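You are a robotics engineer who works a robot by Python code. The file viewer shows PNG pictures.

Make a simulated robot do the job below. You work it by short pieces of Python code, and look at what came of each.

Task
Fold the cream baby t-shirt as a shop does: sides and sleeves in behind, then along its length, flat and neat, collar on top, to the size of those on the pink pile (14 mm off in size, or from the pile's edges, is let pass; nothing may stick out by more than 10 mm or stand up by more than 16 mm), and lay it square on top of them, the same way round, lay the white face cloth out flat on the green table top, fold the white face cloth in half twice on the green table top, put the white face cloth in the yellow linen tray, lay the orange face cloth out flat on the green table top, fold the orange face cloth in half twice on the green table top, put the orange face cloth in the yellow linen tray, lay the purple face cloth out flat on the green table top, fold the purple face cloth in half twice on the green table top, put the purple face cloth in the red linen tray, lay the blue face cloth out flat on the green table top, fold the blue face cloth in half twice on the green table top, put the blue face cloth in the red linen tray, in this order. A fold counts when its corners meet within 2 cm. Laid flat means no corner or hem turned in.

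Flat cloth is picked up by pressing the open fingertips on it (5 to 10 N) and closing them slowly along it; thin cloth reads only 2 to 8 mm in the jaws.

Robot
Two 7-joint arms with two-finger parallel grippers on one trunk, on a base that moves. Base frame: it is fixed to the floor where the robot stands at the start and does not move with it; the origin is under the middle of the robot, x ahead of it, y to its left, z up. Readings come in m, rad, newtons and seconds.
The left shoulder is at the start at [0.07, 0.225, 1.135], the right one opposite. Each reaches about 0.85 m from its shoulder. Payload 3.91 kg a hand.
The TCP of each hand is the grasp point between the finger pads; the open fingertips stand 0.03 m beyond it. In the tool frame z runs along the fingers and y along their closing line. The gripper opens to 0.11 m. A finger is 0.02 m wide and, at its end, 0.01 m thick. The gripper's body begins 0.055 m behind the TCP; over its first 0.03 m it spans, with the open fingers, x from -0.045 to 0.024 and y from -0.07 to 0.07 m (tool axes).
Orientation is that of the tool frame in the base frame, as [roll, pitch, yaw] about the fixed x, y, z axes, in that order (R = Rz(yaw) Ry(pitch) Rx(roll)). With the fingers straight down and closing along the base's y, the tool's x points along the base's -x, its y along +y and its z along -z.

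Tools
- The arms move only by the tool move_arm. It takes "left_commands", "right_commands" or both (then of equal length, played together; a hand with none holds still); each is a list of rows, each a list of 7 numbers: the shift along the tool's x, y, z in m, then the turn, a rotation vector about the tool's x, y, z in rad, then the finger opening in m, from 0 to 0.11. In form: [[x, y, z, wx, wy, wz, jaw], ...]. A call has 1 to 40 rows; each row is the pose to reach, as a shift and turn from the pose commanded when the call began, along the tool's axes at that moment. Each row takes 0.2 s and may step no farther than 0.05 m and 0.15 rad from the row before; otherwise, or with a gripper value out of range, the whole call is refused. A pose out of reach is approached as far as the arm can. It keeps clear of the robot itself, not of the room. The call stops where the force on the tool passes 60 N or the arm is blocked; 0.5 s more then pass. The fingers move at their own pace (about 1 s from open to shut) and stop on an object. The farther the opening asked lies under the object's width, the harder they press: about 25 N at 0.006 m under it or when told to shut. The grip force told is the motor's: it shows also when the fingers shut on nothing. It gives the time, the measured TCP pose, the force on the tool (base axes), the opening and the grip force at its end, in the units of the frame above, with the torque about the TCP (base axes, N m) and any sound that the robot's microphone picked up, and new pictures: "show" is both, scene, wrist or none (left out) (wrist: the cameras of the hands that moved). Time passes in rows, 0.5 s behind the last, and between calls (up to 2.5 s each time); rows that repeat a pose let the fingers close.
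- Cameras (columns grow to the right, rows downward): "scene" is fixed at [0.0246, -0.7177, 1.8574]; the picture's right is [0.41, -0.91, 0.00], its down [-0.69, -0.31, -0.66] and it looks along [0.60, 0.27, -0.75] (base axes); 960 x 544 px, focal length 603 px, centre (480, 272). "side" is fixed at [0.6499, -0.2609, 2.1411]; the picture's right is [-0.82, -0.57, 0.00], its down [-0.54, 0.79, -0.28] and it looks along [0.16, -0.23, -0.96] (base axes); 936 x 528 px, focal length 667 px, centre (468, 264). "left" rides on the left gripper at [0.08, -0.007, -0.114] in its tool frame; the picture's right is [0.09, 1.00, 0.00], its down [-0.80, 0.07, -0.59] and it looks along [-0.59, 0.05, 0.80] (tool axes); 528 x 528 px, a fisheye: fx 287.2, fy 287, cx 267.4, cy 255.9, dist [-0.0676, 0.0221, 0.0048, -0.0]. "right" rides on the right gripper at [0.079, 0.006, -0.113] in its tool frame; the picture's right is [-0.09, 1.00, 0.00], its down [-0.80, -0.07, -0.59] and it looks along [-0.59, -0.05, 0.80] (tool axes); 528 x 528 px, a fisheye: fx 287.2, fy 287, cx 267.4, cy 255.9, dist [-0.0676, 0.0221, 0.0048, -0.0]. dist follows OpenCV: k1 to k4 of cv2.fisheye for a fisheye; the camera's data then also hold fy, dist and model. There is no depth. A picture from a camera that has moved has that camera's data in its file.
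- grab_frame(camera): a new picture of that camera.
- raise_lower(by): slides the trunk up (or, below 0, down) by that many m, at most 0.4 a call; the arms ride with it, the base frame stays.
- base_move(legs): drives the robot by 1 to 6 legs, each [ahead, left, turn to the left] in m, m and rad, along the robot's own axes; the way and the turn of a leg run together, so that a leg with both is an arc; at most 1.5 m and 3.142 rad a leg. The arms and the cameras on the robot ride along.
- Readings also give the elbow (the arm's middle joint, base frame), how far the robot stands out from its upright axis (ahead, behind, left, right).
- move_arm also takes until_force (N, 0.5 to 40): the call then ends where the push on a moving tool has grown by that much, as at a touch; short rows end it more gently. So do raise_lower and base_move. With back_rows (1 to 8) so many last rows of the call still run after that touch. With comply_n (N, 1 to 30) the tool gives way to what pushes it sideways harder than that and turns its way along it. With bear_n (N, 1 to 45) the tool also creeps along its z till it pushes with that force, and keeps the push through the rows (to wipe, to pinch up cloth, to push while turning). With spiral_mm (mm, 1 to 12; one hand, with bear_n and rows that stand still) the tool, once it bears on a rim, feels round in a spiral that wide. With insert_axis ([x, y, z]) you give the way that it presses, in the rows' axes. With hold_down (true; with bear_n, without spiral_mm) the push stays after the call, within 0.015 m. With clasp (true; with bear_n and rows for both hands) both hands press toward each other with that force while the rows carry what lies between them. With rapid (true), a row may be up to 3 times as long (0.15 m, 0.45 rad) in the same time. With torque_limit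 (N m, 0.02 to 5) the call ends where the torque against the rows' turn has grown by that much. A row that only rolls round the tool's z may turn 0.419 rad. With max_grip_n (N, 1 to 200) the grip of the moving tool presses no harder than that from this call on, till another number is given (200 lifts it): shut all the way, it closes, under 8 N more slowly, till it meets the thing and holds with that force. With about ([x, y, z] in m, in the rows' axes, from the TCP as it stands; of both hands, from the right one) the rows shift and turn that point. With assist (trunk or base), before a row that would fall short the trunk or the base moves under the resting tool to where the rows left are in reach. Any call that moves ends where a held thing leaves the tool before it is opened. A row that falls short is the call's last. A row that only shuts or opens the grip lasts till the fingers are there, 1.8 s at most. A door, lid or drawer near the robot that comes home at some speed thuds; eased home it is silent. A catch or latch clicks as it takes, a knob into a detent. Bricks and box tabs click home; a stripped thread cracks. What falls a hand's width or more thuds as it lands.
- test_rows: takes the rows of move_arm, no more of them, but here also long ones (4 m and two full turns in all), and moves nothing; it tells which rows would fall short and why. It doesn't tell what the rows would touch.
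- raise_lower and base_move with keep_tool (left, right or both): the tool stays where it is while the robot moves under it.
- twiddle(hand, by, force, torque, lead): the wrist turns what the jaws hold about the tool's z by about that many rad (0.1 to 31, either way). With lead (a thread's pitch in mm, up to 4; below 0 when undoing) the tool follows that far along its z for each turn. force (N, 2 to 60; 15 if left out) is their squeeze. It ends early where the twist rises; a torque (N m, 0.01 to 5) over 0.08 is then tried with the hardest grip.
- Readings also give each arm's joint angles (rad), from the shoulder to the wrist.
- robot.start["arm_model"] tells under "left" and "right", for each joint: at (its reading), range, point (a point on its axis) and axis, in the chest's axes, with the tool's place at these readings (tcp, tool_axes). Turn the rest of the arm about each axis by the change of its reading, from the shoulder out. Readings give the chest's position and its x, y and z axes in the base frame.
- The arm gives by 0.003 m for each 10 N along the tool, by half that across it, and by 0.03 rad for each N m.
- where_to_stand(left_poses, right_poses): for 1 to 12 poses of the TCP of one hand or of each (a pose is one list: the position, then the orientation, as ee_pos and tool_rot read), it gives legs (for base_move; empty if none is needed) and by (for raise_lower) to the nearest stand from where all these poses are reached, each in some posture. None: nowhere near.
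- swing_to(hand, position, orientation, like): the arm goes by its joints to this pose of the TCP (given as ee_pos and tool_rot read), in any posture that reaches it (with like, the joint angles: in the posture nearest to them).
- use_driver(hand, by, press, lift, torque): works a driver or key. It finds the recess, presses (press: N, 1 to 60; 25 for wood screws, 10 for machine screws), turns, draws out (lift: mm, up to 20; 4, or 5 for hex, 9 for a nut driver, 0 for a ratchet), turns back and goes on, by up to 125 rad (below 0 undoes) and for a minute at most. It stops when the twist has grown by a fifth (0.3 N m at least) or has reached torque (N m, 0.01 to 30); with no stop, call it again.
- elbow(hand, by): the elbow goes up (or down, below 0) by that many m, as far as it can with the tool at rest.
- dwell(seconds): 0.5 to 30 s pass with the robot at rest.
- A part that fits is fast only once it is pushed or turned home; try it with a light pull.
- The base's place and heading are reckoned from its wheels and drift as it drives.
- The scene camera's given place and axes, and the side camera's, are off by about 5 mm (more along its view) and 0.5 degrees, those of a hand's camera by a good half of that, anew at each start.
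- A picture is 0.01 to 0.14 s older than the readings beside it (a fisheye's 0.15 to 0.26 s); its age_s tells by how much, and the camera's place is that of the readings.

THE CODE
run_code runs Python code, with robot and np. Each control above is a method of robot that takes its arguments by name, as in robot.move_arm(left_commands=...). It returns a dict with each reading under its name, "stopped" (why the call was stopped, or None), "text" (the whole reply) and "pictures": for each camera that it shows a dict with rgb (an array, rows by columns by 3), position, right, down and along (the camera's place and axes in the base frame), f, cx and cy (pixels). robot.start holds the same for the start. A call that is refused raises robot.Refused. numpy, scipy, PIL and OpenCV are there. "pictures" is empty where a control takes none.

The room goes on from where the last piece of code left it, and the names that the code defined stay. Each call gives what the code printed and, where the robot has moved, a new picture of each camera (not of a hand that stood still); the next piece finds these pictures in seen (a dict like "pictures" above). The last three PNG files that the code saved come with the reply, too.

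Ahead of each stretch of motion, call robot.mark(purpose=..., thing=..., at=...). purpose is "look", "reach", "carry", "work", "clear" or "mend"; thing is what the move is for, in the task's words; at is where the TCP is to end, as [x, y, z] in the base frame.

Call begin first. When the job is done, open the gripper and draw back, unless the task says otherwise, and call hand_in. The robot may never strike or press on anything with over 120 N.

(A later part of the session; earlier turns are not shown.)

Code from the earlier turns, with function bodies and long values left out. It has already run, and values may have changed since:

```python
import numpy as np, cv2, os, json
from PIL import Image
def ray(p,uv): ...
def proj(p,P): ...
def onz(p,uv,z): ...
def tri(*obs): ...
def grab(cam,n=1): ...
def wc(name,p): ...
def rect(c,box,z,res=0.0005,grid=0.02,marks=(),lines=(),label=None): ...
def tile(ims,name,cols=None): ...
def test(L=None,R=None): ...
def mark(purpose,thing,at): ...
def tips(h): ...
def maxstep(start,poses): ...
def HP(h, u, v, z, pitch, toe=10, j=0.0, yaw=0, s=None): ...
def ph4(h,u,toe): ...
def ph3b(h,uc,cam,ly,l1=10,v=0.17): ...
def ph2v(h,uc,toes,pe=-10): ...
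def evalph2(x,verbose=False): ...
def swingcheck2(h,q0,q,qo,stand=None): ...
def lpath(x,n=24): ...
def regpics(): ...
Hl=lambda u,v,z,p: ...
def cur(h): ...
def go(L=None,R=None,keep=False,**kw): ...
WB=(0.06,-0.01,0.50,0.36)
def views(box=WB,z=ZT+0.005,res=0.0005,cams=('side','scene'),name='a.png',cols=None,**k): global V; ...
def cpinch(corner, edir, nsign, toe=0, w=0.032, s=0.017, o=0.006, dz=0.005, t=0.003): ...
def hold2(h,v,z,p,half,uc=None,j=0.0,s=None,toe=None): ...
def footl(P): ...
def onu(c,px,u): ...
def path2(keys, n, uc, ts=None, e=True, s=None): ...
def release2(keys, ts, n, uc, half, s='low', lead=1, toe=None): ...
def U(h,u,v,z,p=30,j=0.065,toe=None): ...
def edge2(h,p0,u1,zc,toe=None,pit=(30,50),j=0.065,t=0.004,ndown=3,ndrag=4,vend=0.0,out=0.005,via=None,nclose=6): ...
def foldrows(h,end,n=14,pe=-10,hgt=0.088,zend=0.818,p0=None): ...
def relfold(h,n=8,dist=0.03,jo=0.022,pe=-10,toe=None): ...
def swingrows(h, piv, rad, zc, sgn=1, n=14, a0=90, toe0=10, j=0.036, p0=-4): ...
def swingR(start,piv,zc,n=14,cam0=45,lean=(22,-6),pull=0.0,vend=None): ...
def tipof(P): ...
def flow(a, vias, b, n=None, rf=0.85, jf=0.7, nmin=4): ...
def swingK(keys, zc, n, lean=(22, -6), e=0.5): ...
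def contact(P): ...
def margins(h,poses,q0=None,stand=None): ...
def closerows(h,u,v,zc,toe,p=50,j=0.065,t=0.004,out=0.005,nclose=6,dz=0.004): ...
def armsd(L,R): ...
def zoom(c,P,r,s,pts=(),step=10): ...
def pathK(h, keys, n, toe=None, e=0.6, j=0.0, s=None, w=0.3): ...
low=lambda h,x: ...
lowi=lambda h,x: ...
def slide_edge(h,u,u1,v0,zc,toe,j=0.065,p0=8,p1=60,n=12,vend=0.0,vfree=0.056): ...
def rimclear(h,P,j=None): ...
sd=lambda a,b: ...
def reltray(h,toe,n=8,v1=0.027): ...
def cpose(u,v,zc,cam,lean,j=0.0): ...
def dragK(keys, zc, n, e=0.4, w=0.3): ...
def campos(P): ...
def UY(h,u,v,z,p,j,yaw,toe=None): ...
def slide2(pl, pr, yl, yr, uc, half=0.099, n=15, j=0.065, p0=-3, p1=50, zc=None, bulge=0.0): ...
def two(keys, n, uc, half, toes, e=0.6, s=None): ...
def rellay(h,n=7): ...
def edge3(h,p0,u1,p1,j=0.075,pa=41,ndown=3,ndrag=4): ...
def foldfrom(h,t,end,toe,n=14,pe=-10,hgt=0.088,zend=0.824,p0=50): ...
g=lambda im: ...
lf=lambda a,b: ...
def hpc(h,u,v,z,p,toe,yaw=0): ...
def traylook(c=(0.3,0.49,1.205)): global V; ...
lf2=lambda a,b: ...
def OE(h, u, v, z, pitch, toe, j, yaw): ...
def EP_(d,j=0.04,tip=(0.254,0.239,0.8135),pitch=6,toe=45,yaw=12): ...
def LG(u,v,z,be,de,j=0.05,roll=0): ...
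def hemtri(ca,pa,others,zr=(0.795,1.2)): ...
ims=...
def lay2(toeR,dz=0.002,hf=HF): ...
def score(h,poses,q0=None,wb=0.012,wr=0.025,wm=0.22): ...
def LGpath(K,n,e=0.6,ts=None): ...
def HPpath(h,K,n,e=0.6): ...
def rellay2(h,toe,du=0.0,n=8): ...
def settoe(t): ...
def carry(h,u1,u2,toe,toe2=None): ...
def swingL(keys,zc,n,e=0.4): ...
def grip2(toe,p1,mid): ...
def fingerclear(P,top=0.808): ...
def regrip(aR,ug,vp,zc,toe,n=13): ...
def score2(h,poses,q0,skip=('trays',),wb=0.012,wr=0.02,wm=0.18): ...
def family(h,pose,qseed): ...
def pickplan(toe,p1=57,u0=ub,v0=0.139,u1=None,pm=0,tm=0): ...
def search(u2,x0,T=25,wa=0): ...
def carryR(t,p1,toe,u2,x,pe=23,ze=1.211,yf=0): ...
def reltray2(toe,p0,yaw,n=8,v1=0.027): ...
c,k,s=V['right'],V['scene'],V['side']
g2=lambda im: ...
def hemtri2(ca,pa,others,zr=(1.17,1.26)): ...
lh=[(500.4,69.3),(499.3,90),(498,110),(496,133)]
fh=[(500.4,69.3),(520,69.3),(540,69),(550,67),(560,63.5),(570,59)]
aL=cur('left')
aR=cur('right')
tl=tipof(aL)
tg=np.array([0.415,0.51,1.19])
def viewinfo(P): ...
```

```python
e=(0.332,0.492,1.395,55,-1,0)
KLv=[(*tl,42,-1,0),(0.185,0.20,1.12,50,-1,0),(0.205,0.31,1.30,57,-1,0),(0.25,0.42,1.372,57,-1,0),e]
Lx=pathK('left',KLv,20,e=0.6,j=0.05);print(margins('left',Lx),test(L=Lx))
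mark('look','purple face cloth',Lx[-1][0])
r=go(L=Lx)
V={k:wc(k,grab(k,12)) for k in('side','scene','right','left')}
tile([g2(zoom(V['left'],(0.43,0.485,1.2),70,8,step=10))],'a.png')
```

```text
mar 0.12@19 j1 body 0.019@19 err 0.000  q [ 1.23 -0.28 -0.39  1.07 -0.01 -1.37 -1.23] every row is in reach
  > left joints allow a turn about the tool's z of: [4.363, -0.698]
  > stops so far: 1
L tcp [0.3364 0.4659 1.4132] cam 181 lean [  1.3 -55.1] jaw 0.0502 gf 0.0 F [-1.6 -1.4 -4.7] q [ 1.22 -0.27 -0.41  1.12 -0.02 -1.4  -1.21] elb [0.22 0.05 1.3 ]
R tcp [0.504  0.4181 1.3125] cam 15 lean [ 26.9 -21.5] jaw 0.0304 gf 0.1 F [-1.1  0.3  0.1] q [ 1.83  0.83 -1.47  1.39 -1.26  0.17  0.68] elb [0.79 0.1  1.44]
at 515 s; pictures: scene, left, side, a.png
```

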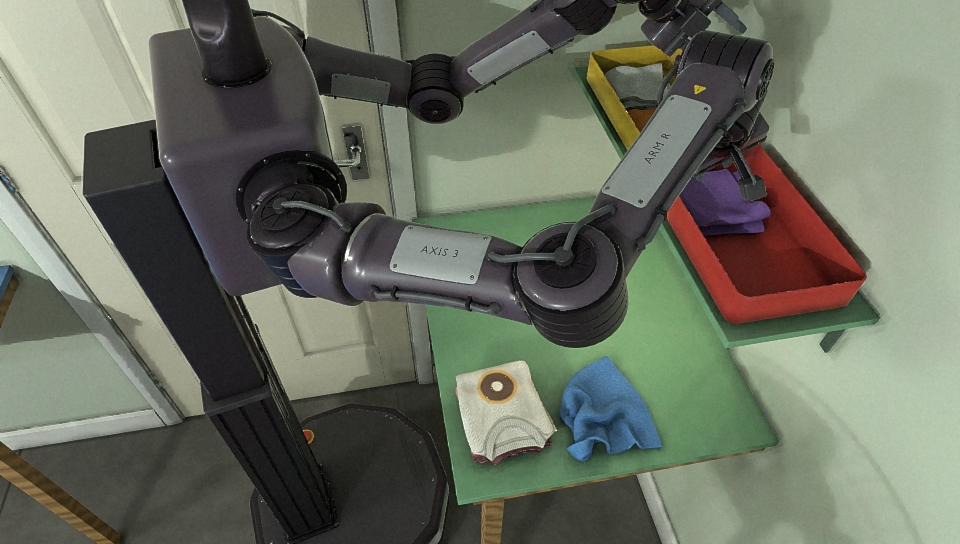

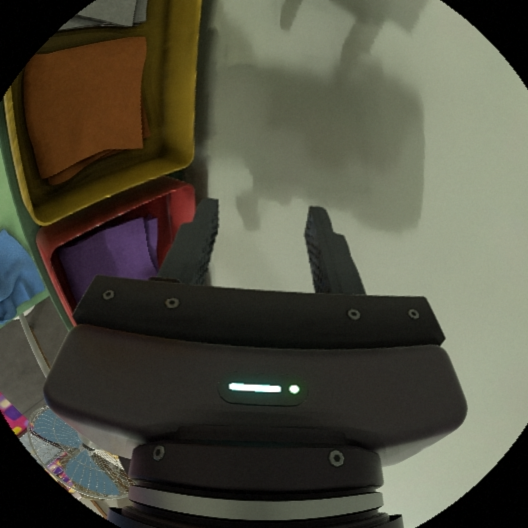

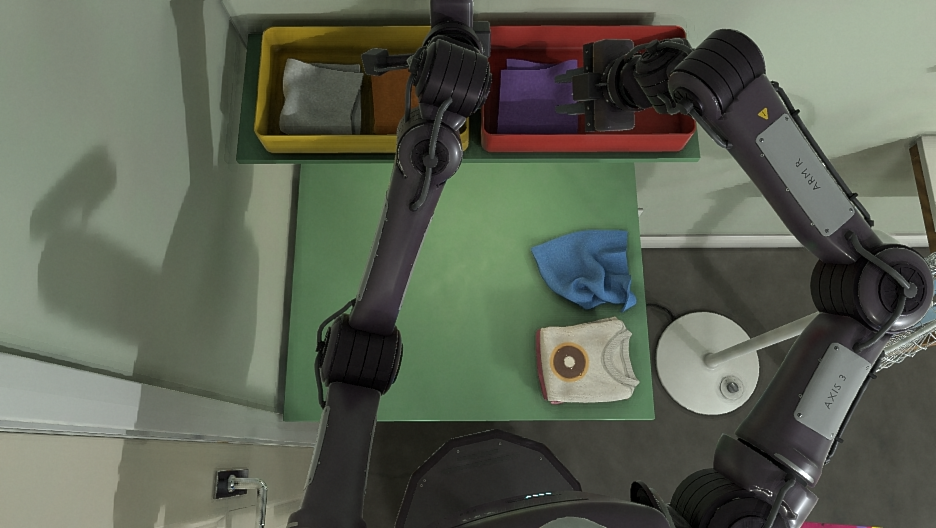

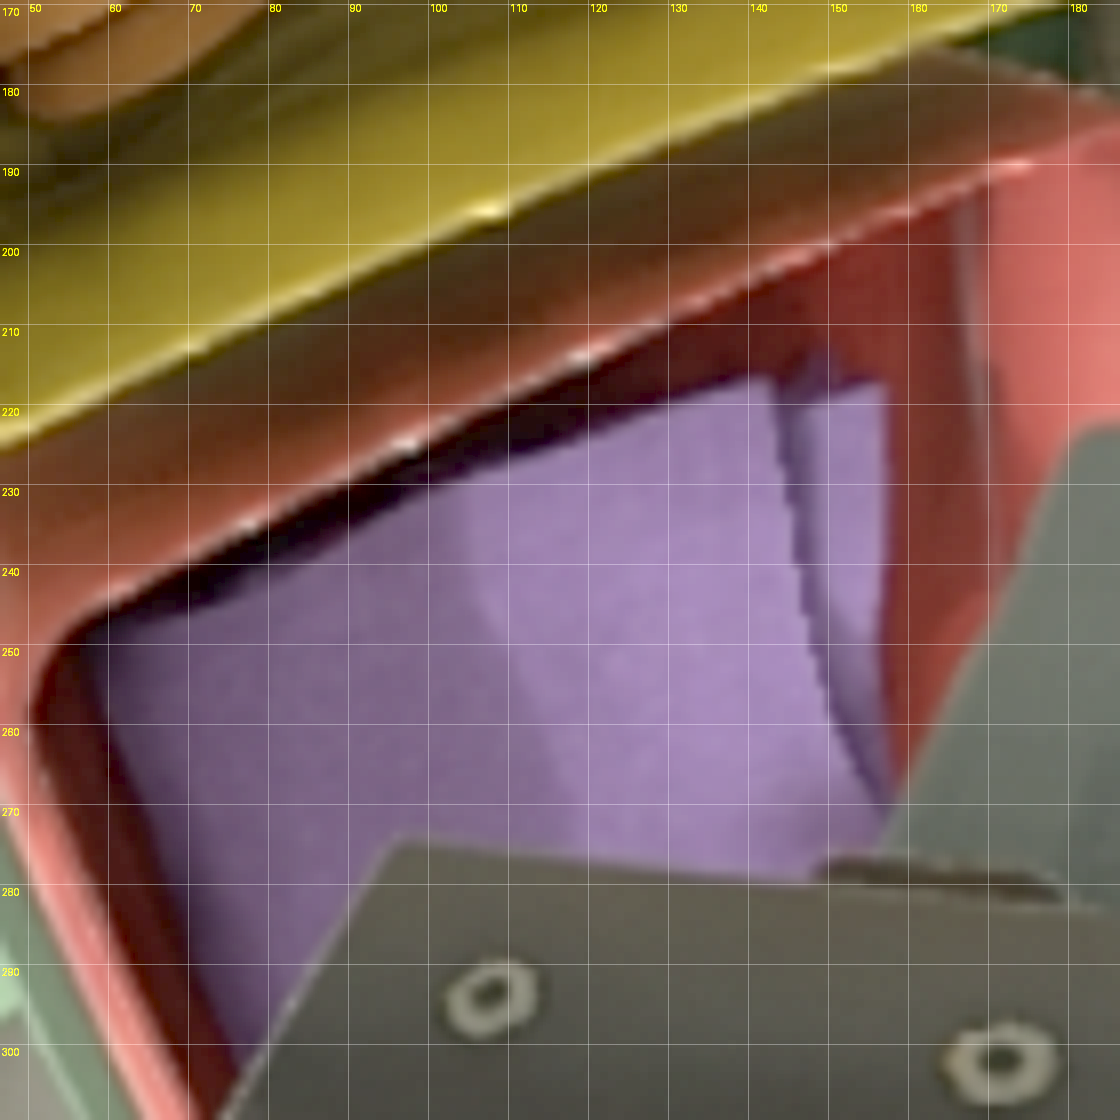

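```python
import inspect,time
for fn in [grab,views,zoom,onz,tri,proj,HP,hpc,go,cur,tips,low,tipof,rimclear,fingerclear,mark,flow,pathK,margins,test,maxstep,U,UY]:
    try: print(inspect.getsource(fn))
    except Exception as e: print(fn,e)
```

```text
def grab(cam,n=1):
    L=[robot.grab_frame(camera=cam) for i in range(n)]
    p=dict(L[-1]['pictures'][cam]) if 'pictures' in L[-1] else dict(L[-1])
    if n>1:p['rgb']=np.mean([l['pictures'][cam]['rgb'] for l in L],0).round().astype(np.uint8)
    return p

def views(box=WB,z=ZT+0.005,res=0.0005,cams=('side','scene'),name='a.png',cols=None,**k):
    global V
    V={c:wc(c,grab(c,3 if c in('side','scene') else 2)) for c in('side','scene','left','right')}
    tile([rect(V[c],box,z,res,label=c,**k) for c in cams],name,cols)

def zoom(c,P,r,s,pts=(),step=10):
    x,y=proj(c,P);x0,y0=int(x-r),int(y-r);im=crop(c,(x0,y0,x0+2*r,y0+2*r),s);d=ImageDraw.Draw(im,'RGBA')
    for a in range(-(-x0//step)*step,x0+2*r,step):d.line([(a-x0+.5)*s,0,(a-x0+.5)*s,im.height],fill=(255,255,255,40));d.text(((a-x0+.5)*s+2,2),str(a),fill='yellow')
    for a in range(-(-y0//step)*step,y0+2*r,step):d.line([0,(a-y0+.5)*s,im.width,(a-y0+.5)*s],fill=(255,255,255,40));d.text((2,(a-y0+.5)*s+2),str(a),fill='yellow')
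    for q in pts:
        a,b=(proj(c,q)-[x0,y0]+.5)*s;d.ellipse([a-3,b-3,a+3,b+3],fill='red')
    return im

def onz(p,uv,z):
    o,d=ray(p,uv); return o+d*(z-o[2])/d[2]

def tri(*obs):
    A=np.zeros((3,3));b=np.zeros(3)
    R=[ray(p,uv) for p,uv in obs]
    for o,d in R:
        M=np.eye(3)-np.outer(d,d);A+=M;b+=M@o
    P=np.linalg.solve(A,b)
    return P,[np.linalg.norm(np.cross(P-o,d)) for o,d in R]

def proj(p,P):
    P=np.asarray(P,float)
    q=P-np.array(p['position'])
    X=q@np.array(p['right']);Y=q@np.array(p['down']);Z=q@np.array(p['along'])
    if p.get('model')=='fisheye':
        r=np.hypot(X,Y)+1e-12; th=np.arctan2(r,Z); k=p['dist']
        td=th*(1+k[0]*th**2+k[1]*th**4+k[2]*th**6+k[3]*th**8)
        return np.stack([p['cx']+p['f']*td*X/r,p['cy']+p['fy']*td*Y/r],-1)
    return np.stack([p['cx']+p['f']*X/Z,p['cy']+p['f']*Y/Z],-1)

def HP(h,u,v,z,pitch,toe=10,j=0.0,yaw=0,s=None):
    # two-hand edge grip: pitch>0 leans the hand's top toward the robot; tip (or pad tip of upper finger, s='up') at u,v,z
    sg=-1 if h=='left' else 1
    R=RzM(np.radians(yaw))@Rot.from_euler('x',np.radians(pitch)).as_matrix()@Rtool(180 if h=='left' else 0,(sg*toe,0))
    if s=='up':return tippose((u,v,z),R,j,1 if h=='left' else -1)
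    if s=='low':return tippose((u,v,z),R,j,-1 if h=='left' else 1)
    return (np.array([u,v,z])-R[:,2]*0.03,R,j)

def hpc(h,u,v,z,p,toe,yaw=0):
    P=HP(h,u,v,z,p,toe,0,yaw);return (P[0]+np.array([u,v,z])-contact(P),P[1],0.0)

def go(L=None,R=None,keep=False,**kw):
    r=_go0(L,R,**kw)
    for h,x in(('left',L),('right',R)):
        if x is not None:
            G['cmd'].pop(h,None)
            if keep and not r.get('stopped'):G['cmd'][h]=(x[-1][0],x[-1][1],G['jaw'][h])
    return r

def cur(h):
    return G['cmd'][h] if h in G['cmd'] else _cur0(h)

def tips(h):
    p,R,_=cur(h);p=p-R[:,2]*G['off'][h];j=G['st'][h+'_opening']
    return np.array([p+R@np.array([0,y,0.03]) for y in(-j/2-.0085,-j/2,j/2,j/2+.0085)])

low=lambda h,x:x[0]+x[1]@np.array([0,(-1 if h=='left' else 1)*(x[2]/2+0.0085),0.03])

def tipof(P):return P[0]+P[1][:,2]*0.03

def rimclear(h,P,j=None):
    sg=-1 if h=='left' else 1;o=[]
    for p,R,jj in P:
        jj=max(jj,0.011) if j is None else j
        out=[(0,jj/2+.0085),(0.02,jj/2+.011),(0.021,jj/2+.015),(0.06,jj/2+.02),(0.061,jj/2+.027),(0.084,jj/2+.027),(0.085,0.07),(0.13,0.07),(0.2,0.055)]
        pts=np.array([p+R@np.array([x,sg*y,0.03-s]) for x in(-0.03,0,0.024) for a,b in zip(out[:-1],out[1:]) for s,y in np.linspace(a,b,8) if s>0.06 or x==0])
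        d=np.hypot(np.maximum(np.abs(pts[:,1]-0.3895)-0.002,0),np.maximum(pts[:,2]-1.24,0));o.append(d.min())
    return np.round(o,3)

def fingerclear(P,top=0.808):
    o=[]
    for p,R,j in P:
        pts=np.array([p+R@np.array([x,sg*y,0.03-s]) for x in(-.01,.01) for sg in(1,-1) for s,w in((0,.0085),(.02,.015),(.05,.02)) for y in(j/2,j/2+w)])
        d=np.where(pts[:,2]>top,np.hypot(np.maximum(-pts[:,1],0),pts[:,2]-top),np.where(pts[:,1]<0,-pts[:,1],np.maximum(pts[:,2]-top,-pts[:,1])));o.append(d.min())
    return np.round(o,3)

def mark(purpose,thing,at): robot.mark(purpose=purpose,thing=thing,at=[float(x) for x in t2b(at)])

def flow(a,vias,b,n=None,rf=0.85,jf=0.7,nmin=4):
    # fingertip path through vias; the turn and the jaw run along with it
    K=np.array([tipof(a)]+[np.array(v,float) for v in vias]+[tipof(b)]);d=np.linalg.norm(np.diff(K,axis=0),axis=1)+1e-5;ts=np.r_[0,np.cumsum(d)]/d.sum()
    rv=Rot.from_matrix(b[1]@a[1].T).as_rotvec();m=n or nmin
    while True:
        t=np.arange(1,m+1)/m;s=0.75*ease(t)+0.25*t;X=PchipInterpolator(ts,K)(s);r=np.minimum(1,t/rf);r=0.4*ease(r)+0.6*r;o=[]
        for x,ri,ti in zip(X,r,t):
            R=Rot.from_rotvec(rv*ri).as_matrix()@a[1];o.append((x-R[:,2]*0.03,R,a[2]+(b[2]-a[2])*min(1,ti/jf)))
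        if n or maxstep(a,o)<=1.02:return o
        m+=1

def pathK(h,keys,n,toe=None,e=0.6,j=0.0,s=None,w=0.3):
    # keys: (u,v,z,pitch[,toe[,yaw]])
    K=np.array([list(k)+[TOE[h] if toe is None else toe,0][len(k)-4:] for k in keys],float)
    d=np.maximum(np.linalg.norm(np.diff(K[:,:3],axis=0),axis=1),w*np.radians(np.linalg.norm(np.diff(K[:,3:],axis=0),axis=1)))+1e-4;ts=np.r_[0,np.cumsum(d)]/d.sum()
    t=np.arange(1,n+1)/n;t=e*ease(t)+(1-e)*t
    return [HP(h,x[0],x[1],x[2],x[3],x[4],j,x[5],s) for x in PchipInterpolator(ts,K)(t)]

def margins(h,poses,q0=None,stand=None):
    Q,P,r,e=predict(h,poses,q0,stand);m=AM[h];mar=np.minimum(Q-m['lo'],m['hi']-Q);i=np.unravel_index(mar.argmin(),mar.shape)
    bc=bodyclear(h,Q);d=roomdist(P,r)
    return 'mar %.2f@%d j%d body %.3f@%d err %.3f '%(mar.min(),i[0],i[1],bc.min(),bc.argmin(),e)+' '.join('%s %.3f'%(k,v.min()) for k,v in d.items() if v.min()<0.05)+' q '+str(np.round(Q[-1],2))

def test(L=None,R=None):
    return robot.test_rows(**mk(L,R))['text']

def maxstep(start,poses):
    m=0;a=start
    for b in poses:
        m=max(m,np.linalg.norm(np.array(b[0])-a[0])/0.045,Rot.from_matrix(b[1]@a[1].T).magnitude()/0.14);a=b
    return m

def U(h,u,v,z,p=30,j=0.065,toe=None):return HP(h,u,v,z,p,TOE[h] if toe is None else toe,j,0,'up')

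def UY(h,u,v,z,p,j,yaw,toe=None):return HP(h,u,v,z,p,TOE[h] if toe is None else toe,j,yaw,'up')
at 515 s; pictures: none, as the robot has not moved
```

```python
views((0.37,0.71,0.37,0.59),1.205,0.0005,cams=('side','scene','left','right'),cols=2)
ims=[zoom(V['left'],(0.42,0.52,1.205),40,10),zoom(V['side'],(0.42,0.52,1.205),32,12.5)]
tile(ims,'b.png',2)
Image.fromarray(V['left']['rgb']).resize((1056,1056)).save('c.png')
for z in (1.186,1.19,1.2): print(z,onz(V['left'],(149,213),z))
print(cur('right'),tips('right'))
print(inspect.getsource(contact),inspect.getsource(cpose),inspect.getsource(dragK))
```

```text
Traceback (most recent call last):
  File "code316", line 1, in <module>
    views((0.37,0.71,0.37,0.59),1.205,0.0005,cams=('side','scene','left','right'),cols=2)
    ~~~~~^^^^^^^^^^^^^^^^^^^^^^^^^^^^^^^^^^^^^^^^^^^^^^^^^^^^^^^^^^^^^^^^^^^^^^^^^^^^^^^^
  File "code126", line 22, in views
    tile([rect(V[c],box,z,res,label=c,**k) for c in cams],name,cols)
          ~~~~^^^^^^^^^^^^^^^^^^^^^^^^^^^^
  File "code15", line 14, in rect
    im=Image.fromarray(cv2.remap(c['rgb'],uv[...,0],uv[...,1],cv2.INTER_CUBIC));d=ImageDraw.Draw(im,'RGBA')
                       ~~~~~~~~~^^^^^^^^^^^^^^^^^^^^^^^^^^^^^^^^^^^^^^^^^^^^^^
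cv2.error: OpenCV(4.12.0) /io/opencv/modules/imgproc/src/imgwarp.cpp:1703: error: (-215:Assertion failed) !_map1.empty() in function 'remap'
at 515 s; pictures: none, as the robot has not moved
```

```python
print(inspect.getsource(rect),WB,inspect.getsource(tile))
ims=[zoom(V['left'],(0.42,0.52,1.205),40,10),zoom(V['side'],(0.42,0.52,1.205),32,12.5)]
tile(ims,'b.png',2)
Image.fromarray(V['left']['rgb']).resize((1056,1056)).save('c.png')
for z in (1.186,1.19,1.2): print(z,onz(V['left'],(149,213),z))
print(cur('right'),tips('right'))
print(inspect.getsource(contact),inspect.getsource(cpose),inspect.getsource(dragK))
```

```text
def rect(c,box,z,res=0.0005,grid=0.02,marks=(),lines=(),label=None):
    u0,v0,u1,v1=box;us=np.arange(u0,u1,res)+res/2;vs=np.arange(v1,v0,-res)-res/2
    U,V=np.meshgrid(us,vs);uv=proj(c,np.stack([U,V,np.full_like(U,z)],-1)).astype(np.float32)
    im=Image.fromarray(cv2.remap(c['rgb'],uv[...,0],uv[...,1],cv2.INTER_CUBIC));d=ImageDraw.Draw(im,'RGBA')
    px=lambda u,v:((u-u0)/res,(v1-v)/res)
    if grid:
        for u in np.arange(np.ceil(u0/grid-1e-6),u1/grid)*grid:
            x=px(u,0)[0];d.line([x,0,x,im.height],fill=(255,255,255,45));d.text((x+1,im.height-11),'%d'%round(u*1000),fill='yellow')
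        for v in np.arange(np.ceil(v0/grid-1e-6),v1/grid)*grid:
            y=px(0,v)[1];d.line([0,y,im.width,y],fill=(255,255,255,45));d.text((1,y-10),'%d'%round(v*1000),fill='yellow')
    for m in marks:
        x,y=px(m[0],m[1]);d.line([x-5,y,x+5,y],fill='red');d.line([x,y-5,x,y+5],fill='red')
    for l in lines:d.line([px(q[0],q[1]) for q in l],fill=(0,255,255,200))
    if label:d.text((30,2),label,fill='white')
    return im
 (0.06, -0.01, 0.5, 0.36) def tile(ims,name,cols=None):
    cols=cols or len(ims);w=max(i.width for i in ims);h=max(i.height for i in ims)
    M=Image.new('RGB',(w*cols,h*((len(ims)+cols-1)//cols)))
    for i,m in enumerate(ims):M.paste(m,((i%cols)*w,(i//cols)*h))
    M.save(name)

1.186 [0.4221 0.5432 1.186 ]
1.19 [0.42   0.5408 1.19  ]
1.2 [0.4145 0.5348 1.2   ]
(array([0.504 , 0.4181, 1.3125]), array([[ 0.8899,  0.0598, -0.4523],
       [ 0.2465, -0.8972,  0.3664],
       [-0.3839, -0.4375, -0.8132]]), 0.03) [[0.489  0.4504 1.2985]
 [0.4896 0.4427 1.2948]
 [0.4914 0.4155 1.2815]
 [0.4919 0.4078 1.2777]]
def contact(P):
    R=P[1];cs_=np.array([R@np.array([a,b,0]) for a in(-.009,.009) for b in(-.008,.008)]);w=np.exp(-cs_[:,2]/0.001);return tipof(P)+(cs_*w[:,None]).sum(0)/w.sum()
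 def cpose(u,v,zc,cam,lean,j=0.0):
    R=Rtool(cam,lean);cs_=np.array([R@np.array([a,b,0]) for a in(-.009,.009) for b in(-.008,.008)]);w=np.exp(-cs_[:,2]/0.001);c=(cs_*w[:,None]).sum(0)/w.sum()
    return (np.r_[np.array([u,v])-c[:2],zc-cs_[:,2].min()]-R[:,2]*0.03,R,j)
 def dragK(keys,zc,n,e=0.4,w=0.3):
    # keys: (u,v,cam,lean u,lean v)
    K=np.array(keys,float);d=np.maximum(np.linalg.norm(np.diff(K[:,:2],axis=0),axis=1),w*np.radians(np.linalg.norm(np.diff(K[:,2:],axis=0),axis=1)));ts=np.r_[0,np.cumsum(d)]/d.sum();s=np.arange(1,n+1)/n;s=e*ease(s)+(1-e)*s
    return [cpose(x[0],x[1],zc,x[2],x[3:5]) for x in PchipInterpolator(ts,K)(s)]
at 515 s; pictures: b.png, c.png
```

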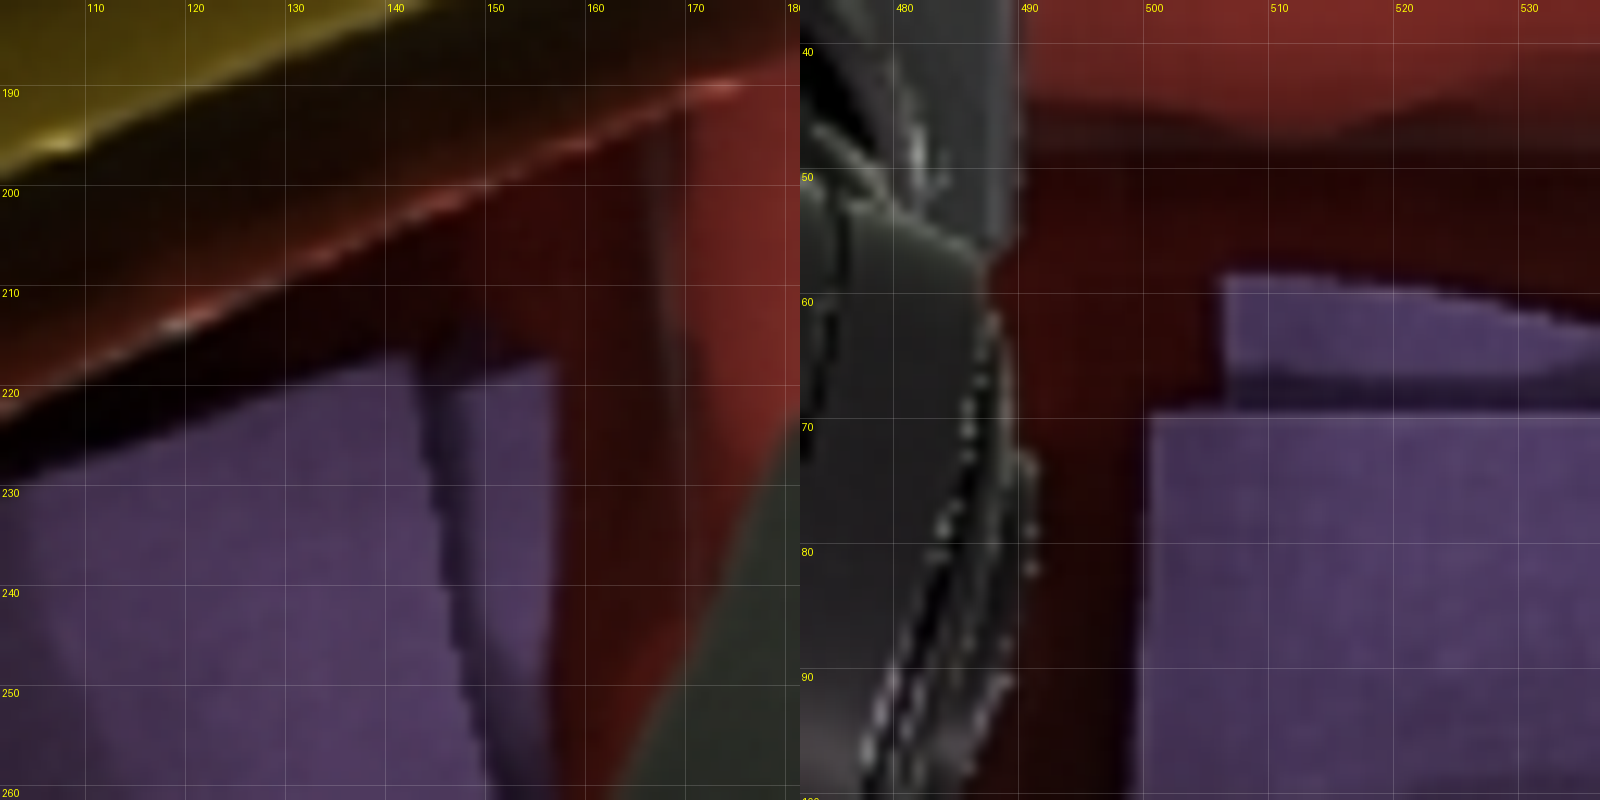

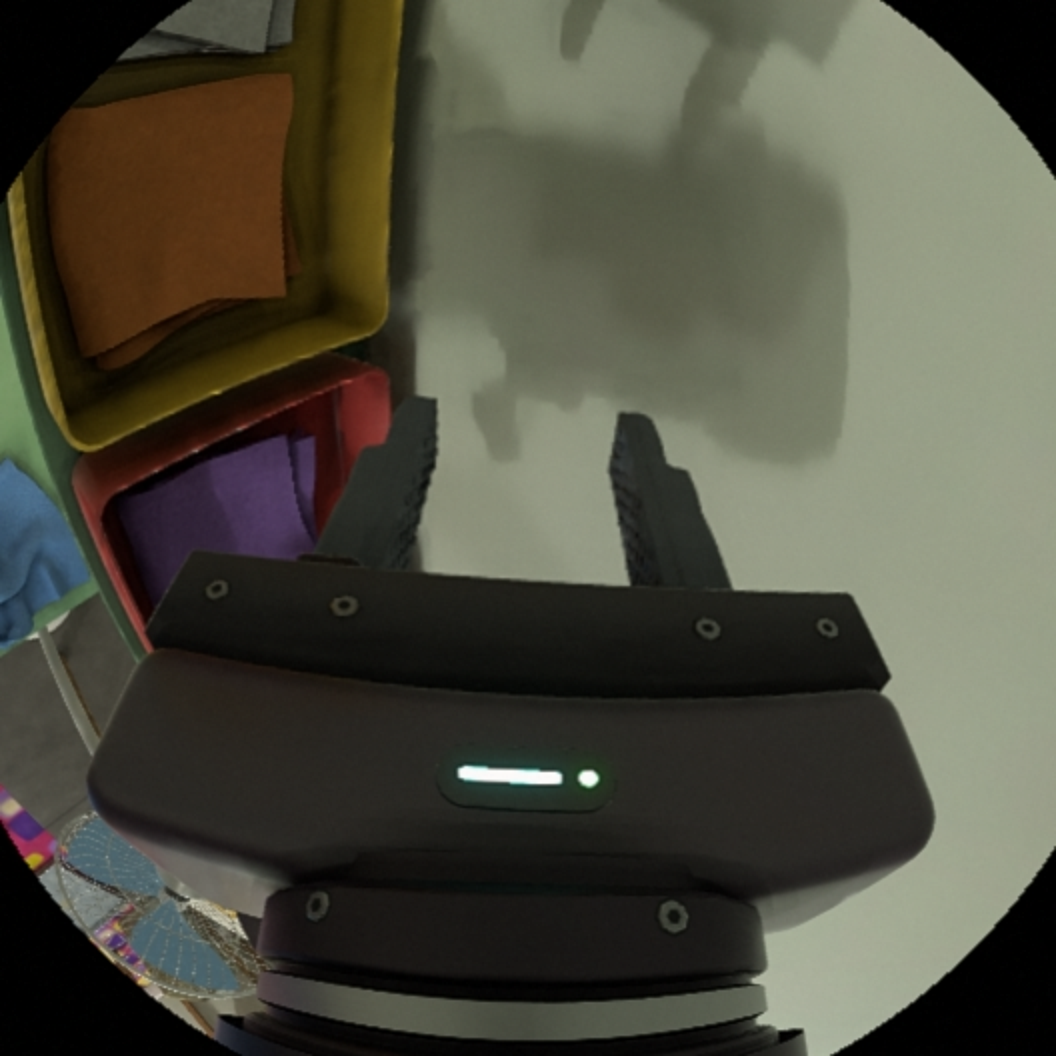

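```python
def bright(im,gam=0.45):
    a=np.asarray(im).astype(float)/255
    return Image.fromarray((255*a**gam).astype(np.uint8))
VV={c:wc(c,grab(c,8)) for c in('side','scene','left','right')}
ims=[bright(zoom(VV['left'],(0.42,0.52,1.205),40,10)),bright(zoom(VV['side'],(0.44,0.50,1.205),50,8)),bright(zoom(VV['right'],(0.43,0.51,1.205),80,5)),bright(zoom(VV['scene'],(0.44,0.5,1.205),50,8))]
tile(ims,'b.png',2)
print(tri((VV['left'],(143,217)),(VV['side'],(500.4,69.3))),tri((VV['left'],(157,217.5)),(VV['side'],(506.3,58.3))))
```

```text
(array([0.4124, 0.5209, 1.2061]), [np.float64(0.0008669806310639411), np.float64(0.000866980631063739)]) (array([0.4222, 0.5418, 1.2048]), [np.float64(0.0009943533846998897), np.float64(0.0009943533847001816)])
at 515 s; pictures: b.png
```

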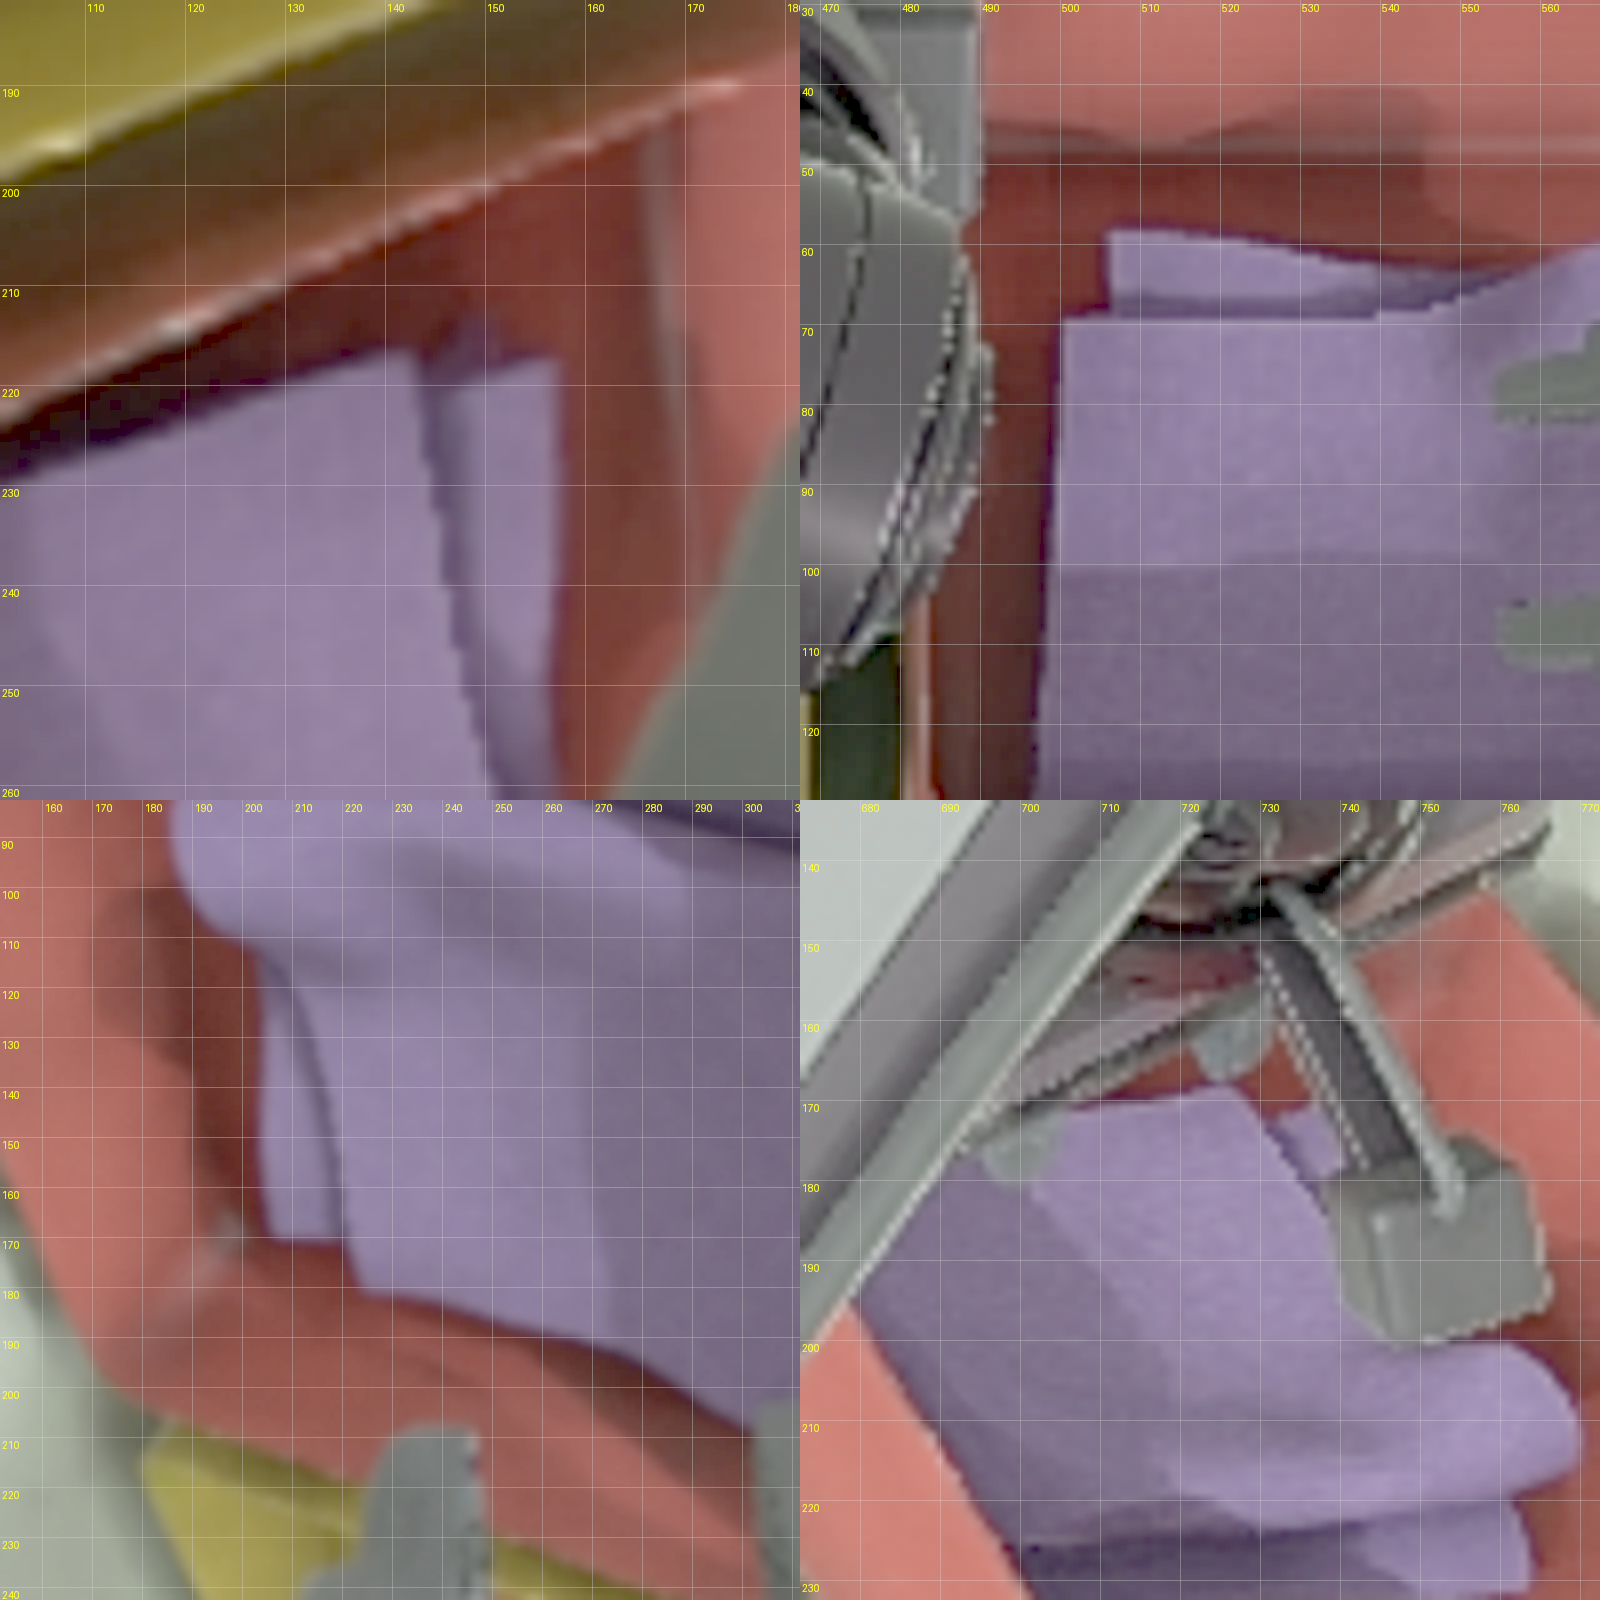

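```python
a=cur('right')
T0=hpc('right',0.432,0.488,1.2015,26,25,4)
P1=flow(a,[tipof(T0)+[0.008,-0.010,0.025]],T0,n=7,jf=0.6)
P2=[hpc('right',0.432+0.005*s,0.488+0.014*s,1.201,26,25,4) for s in (0.25,0.55,0.85,1.0)]
print(maxstep(a,P1+P2),margins('right',P1+P2),rimclear('right',P1+P2))
print(armsd([cur('left')]*11,P1+P2))
print(test(None,P1+P2))
```

```text
0.5308202892847746 mar 0.22@0 j4 body 0.057@10 err 0.000 shelf 0.023 trays -0.020 q [ 1.69  0.49 -1.56  0.89 -1.08  0.19  0.52] [0.045 0.051 0.054 0.038 0.023 0.013 0.01  0.013 0.017 0.02  0.022]
[0.113 0.103 0.097 0.096 0.092 0.094 0.098 0.099 0.101 0.102 0.103]
every row is in reach
at 515 s; pictures: scene, side
```

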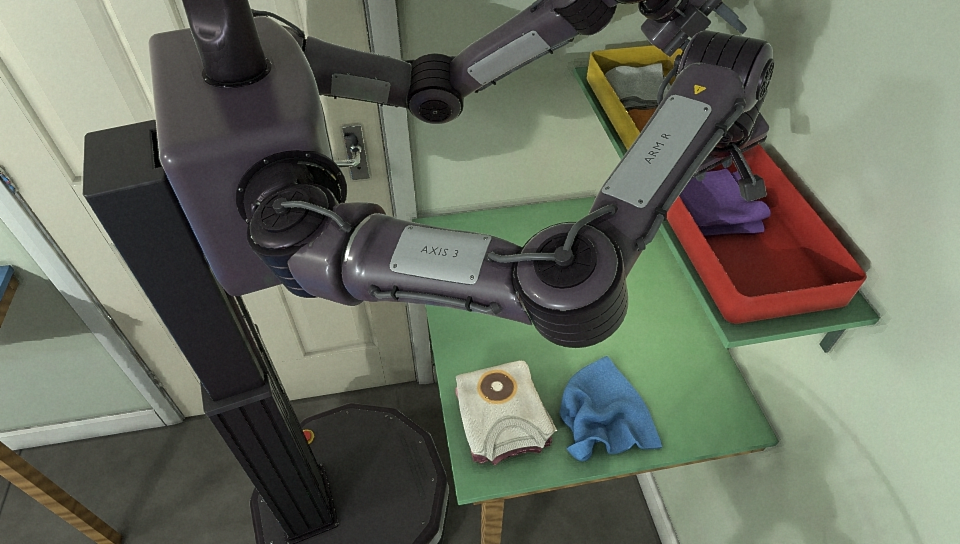

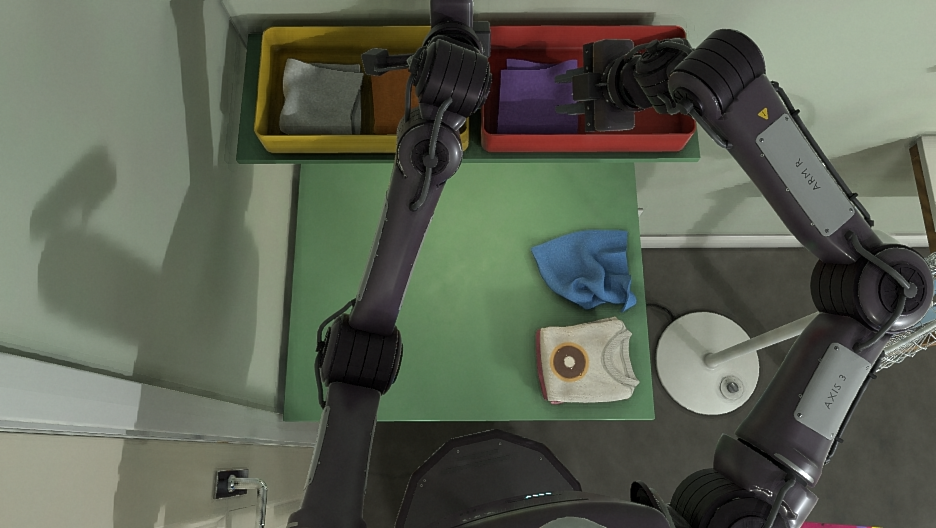

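```python
T0=hpc('right',0.432,0.488,1.2015,22,25,4)
P1=flow(a,[tipof(T0)+[0.008,-0.010,0.025]],T0,n=7,jf=0.6)
P2=[hpc('right',0.432+0.005*s,0.488+0.014*s,1.201,22,25,4) for s in (0.25,0.55,0.85,1.0)]
print(rimclear('right',P1+P2),margins('right',P1+P2))
mark('mend','purple face cloth',P2[-1][0])
go(None,P1+P2,keep=True)
VV={c:wc(c,grab(c,4)) for c in('side','scene','left','right')}
ims=[bright(zoom(VV['left'],(0.42,0.52,1.205),40,10)),bright(zoom(VV['side'],(0.44,0.50,1.205),50,8)),bright(zoom(VV['right'],(0.43,0.51,1.205),100,4)),bright(zoom(VV['scene'],(0.44,0.5,1.205),50,8))]
tile(ims,'b.png',2)
```

```text
[0.045 0.051 0.055 0.043 0.028 0.018 0.017 0.019 0.022 0.026 0.028] mar 0.21@0 j4 body 0.052@10 err 0.000 shelf 0.023 trays -0.020 q [ 1.71  0.4  -1.6   0.73 -1.15  0.29  0.48]
  > right joints allow a turn about the tool's z of: [2.967, -4.189]
  > stops so far: 1
L tcp [0.3356 0.4651 1.4132] cam 181 lean [  1.3 -55.1] jaw 0.0502 gf 0.1 F [-2.4 -1.5 -4.4] q [ 1.22 -0.27 -0.41  1.12 -0.02 -1.4  -1.21] elb [0.22 0.05 1.3 ]
R tcp [0.4412 0.4988 1.2337] cam 14 lean [ 26.6 -18.3] jaw 0.0000 gf 19.8 F [-0.6 -1.8  1.1] q [ 1.72  0.43 -1.59  0.78 -1.14  0.27  0.5 ] elb [0.68 0.15 1.42]
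at 518 s; pictures: scene, right, side, b.png
```

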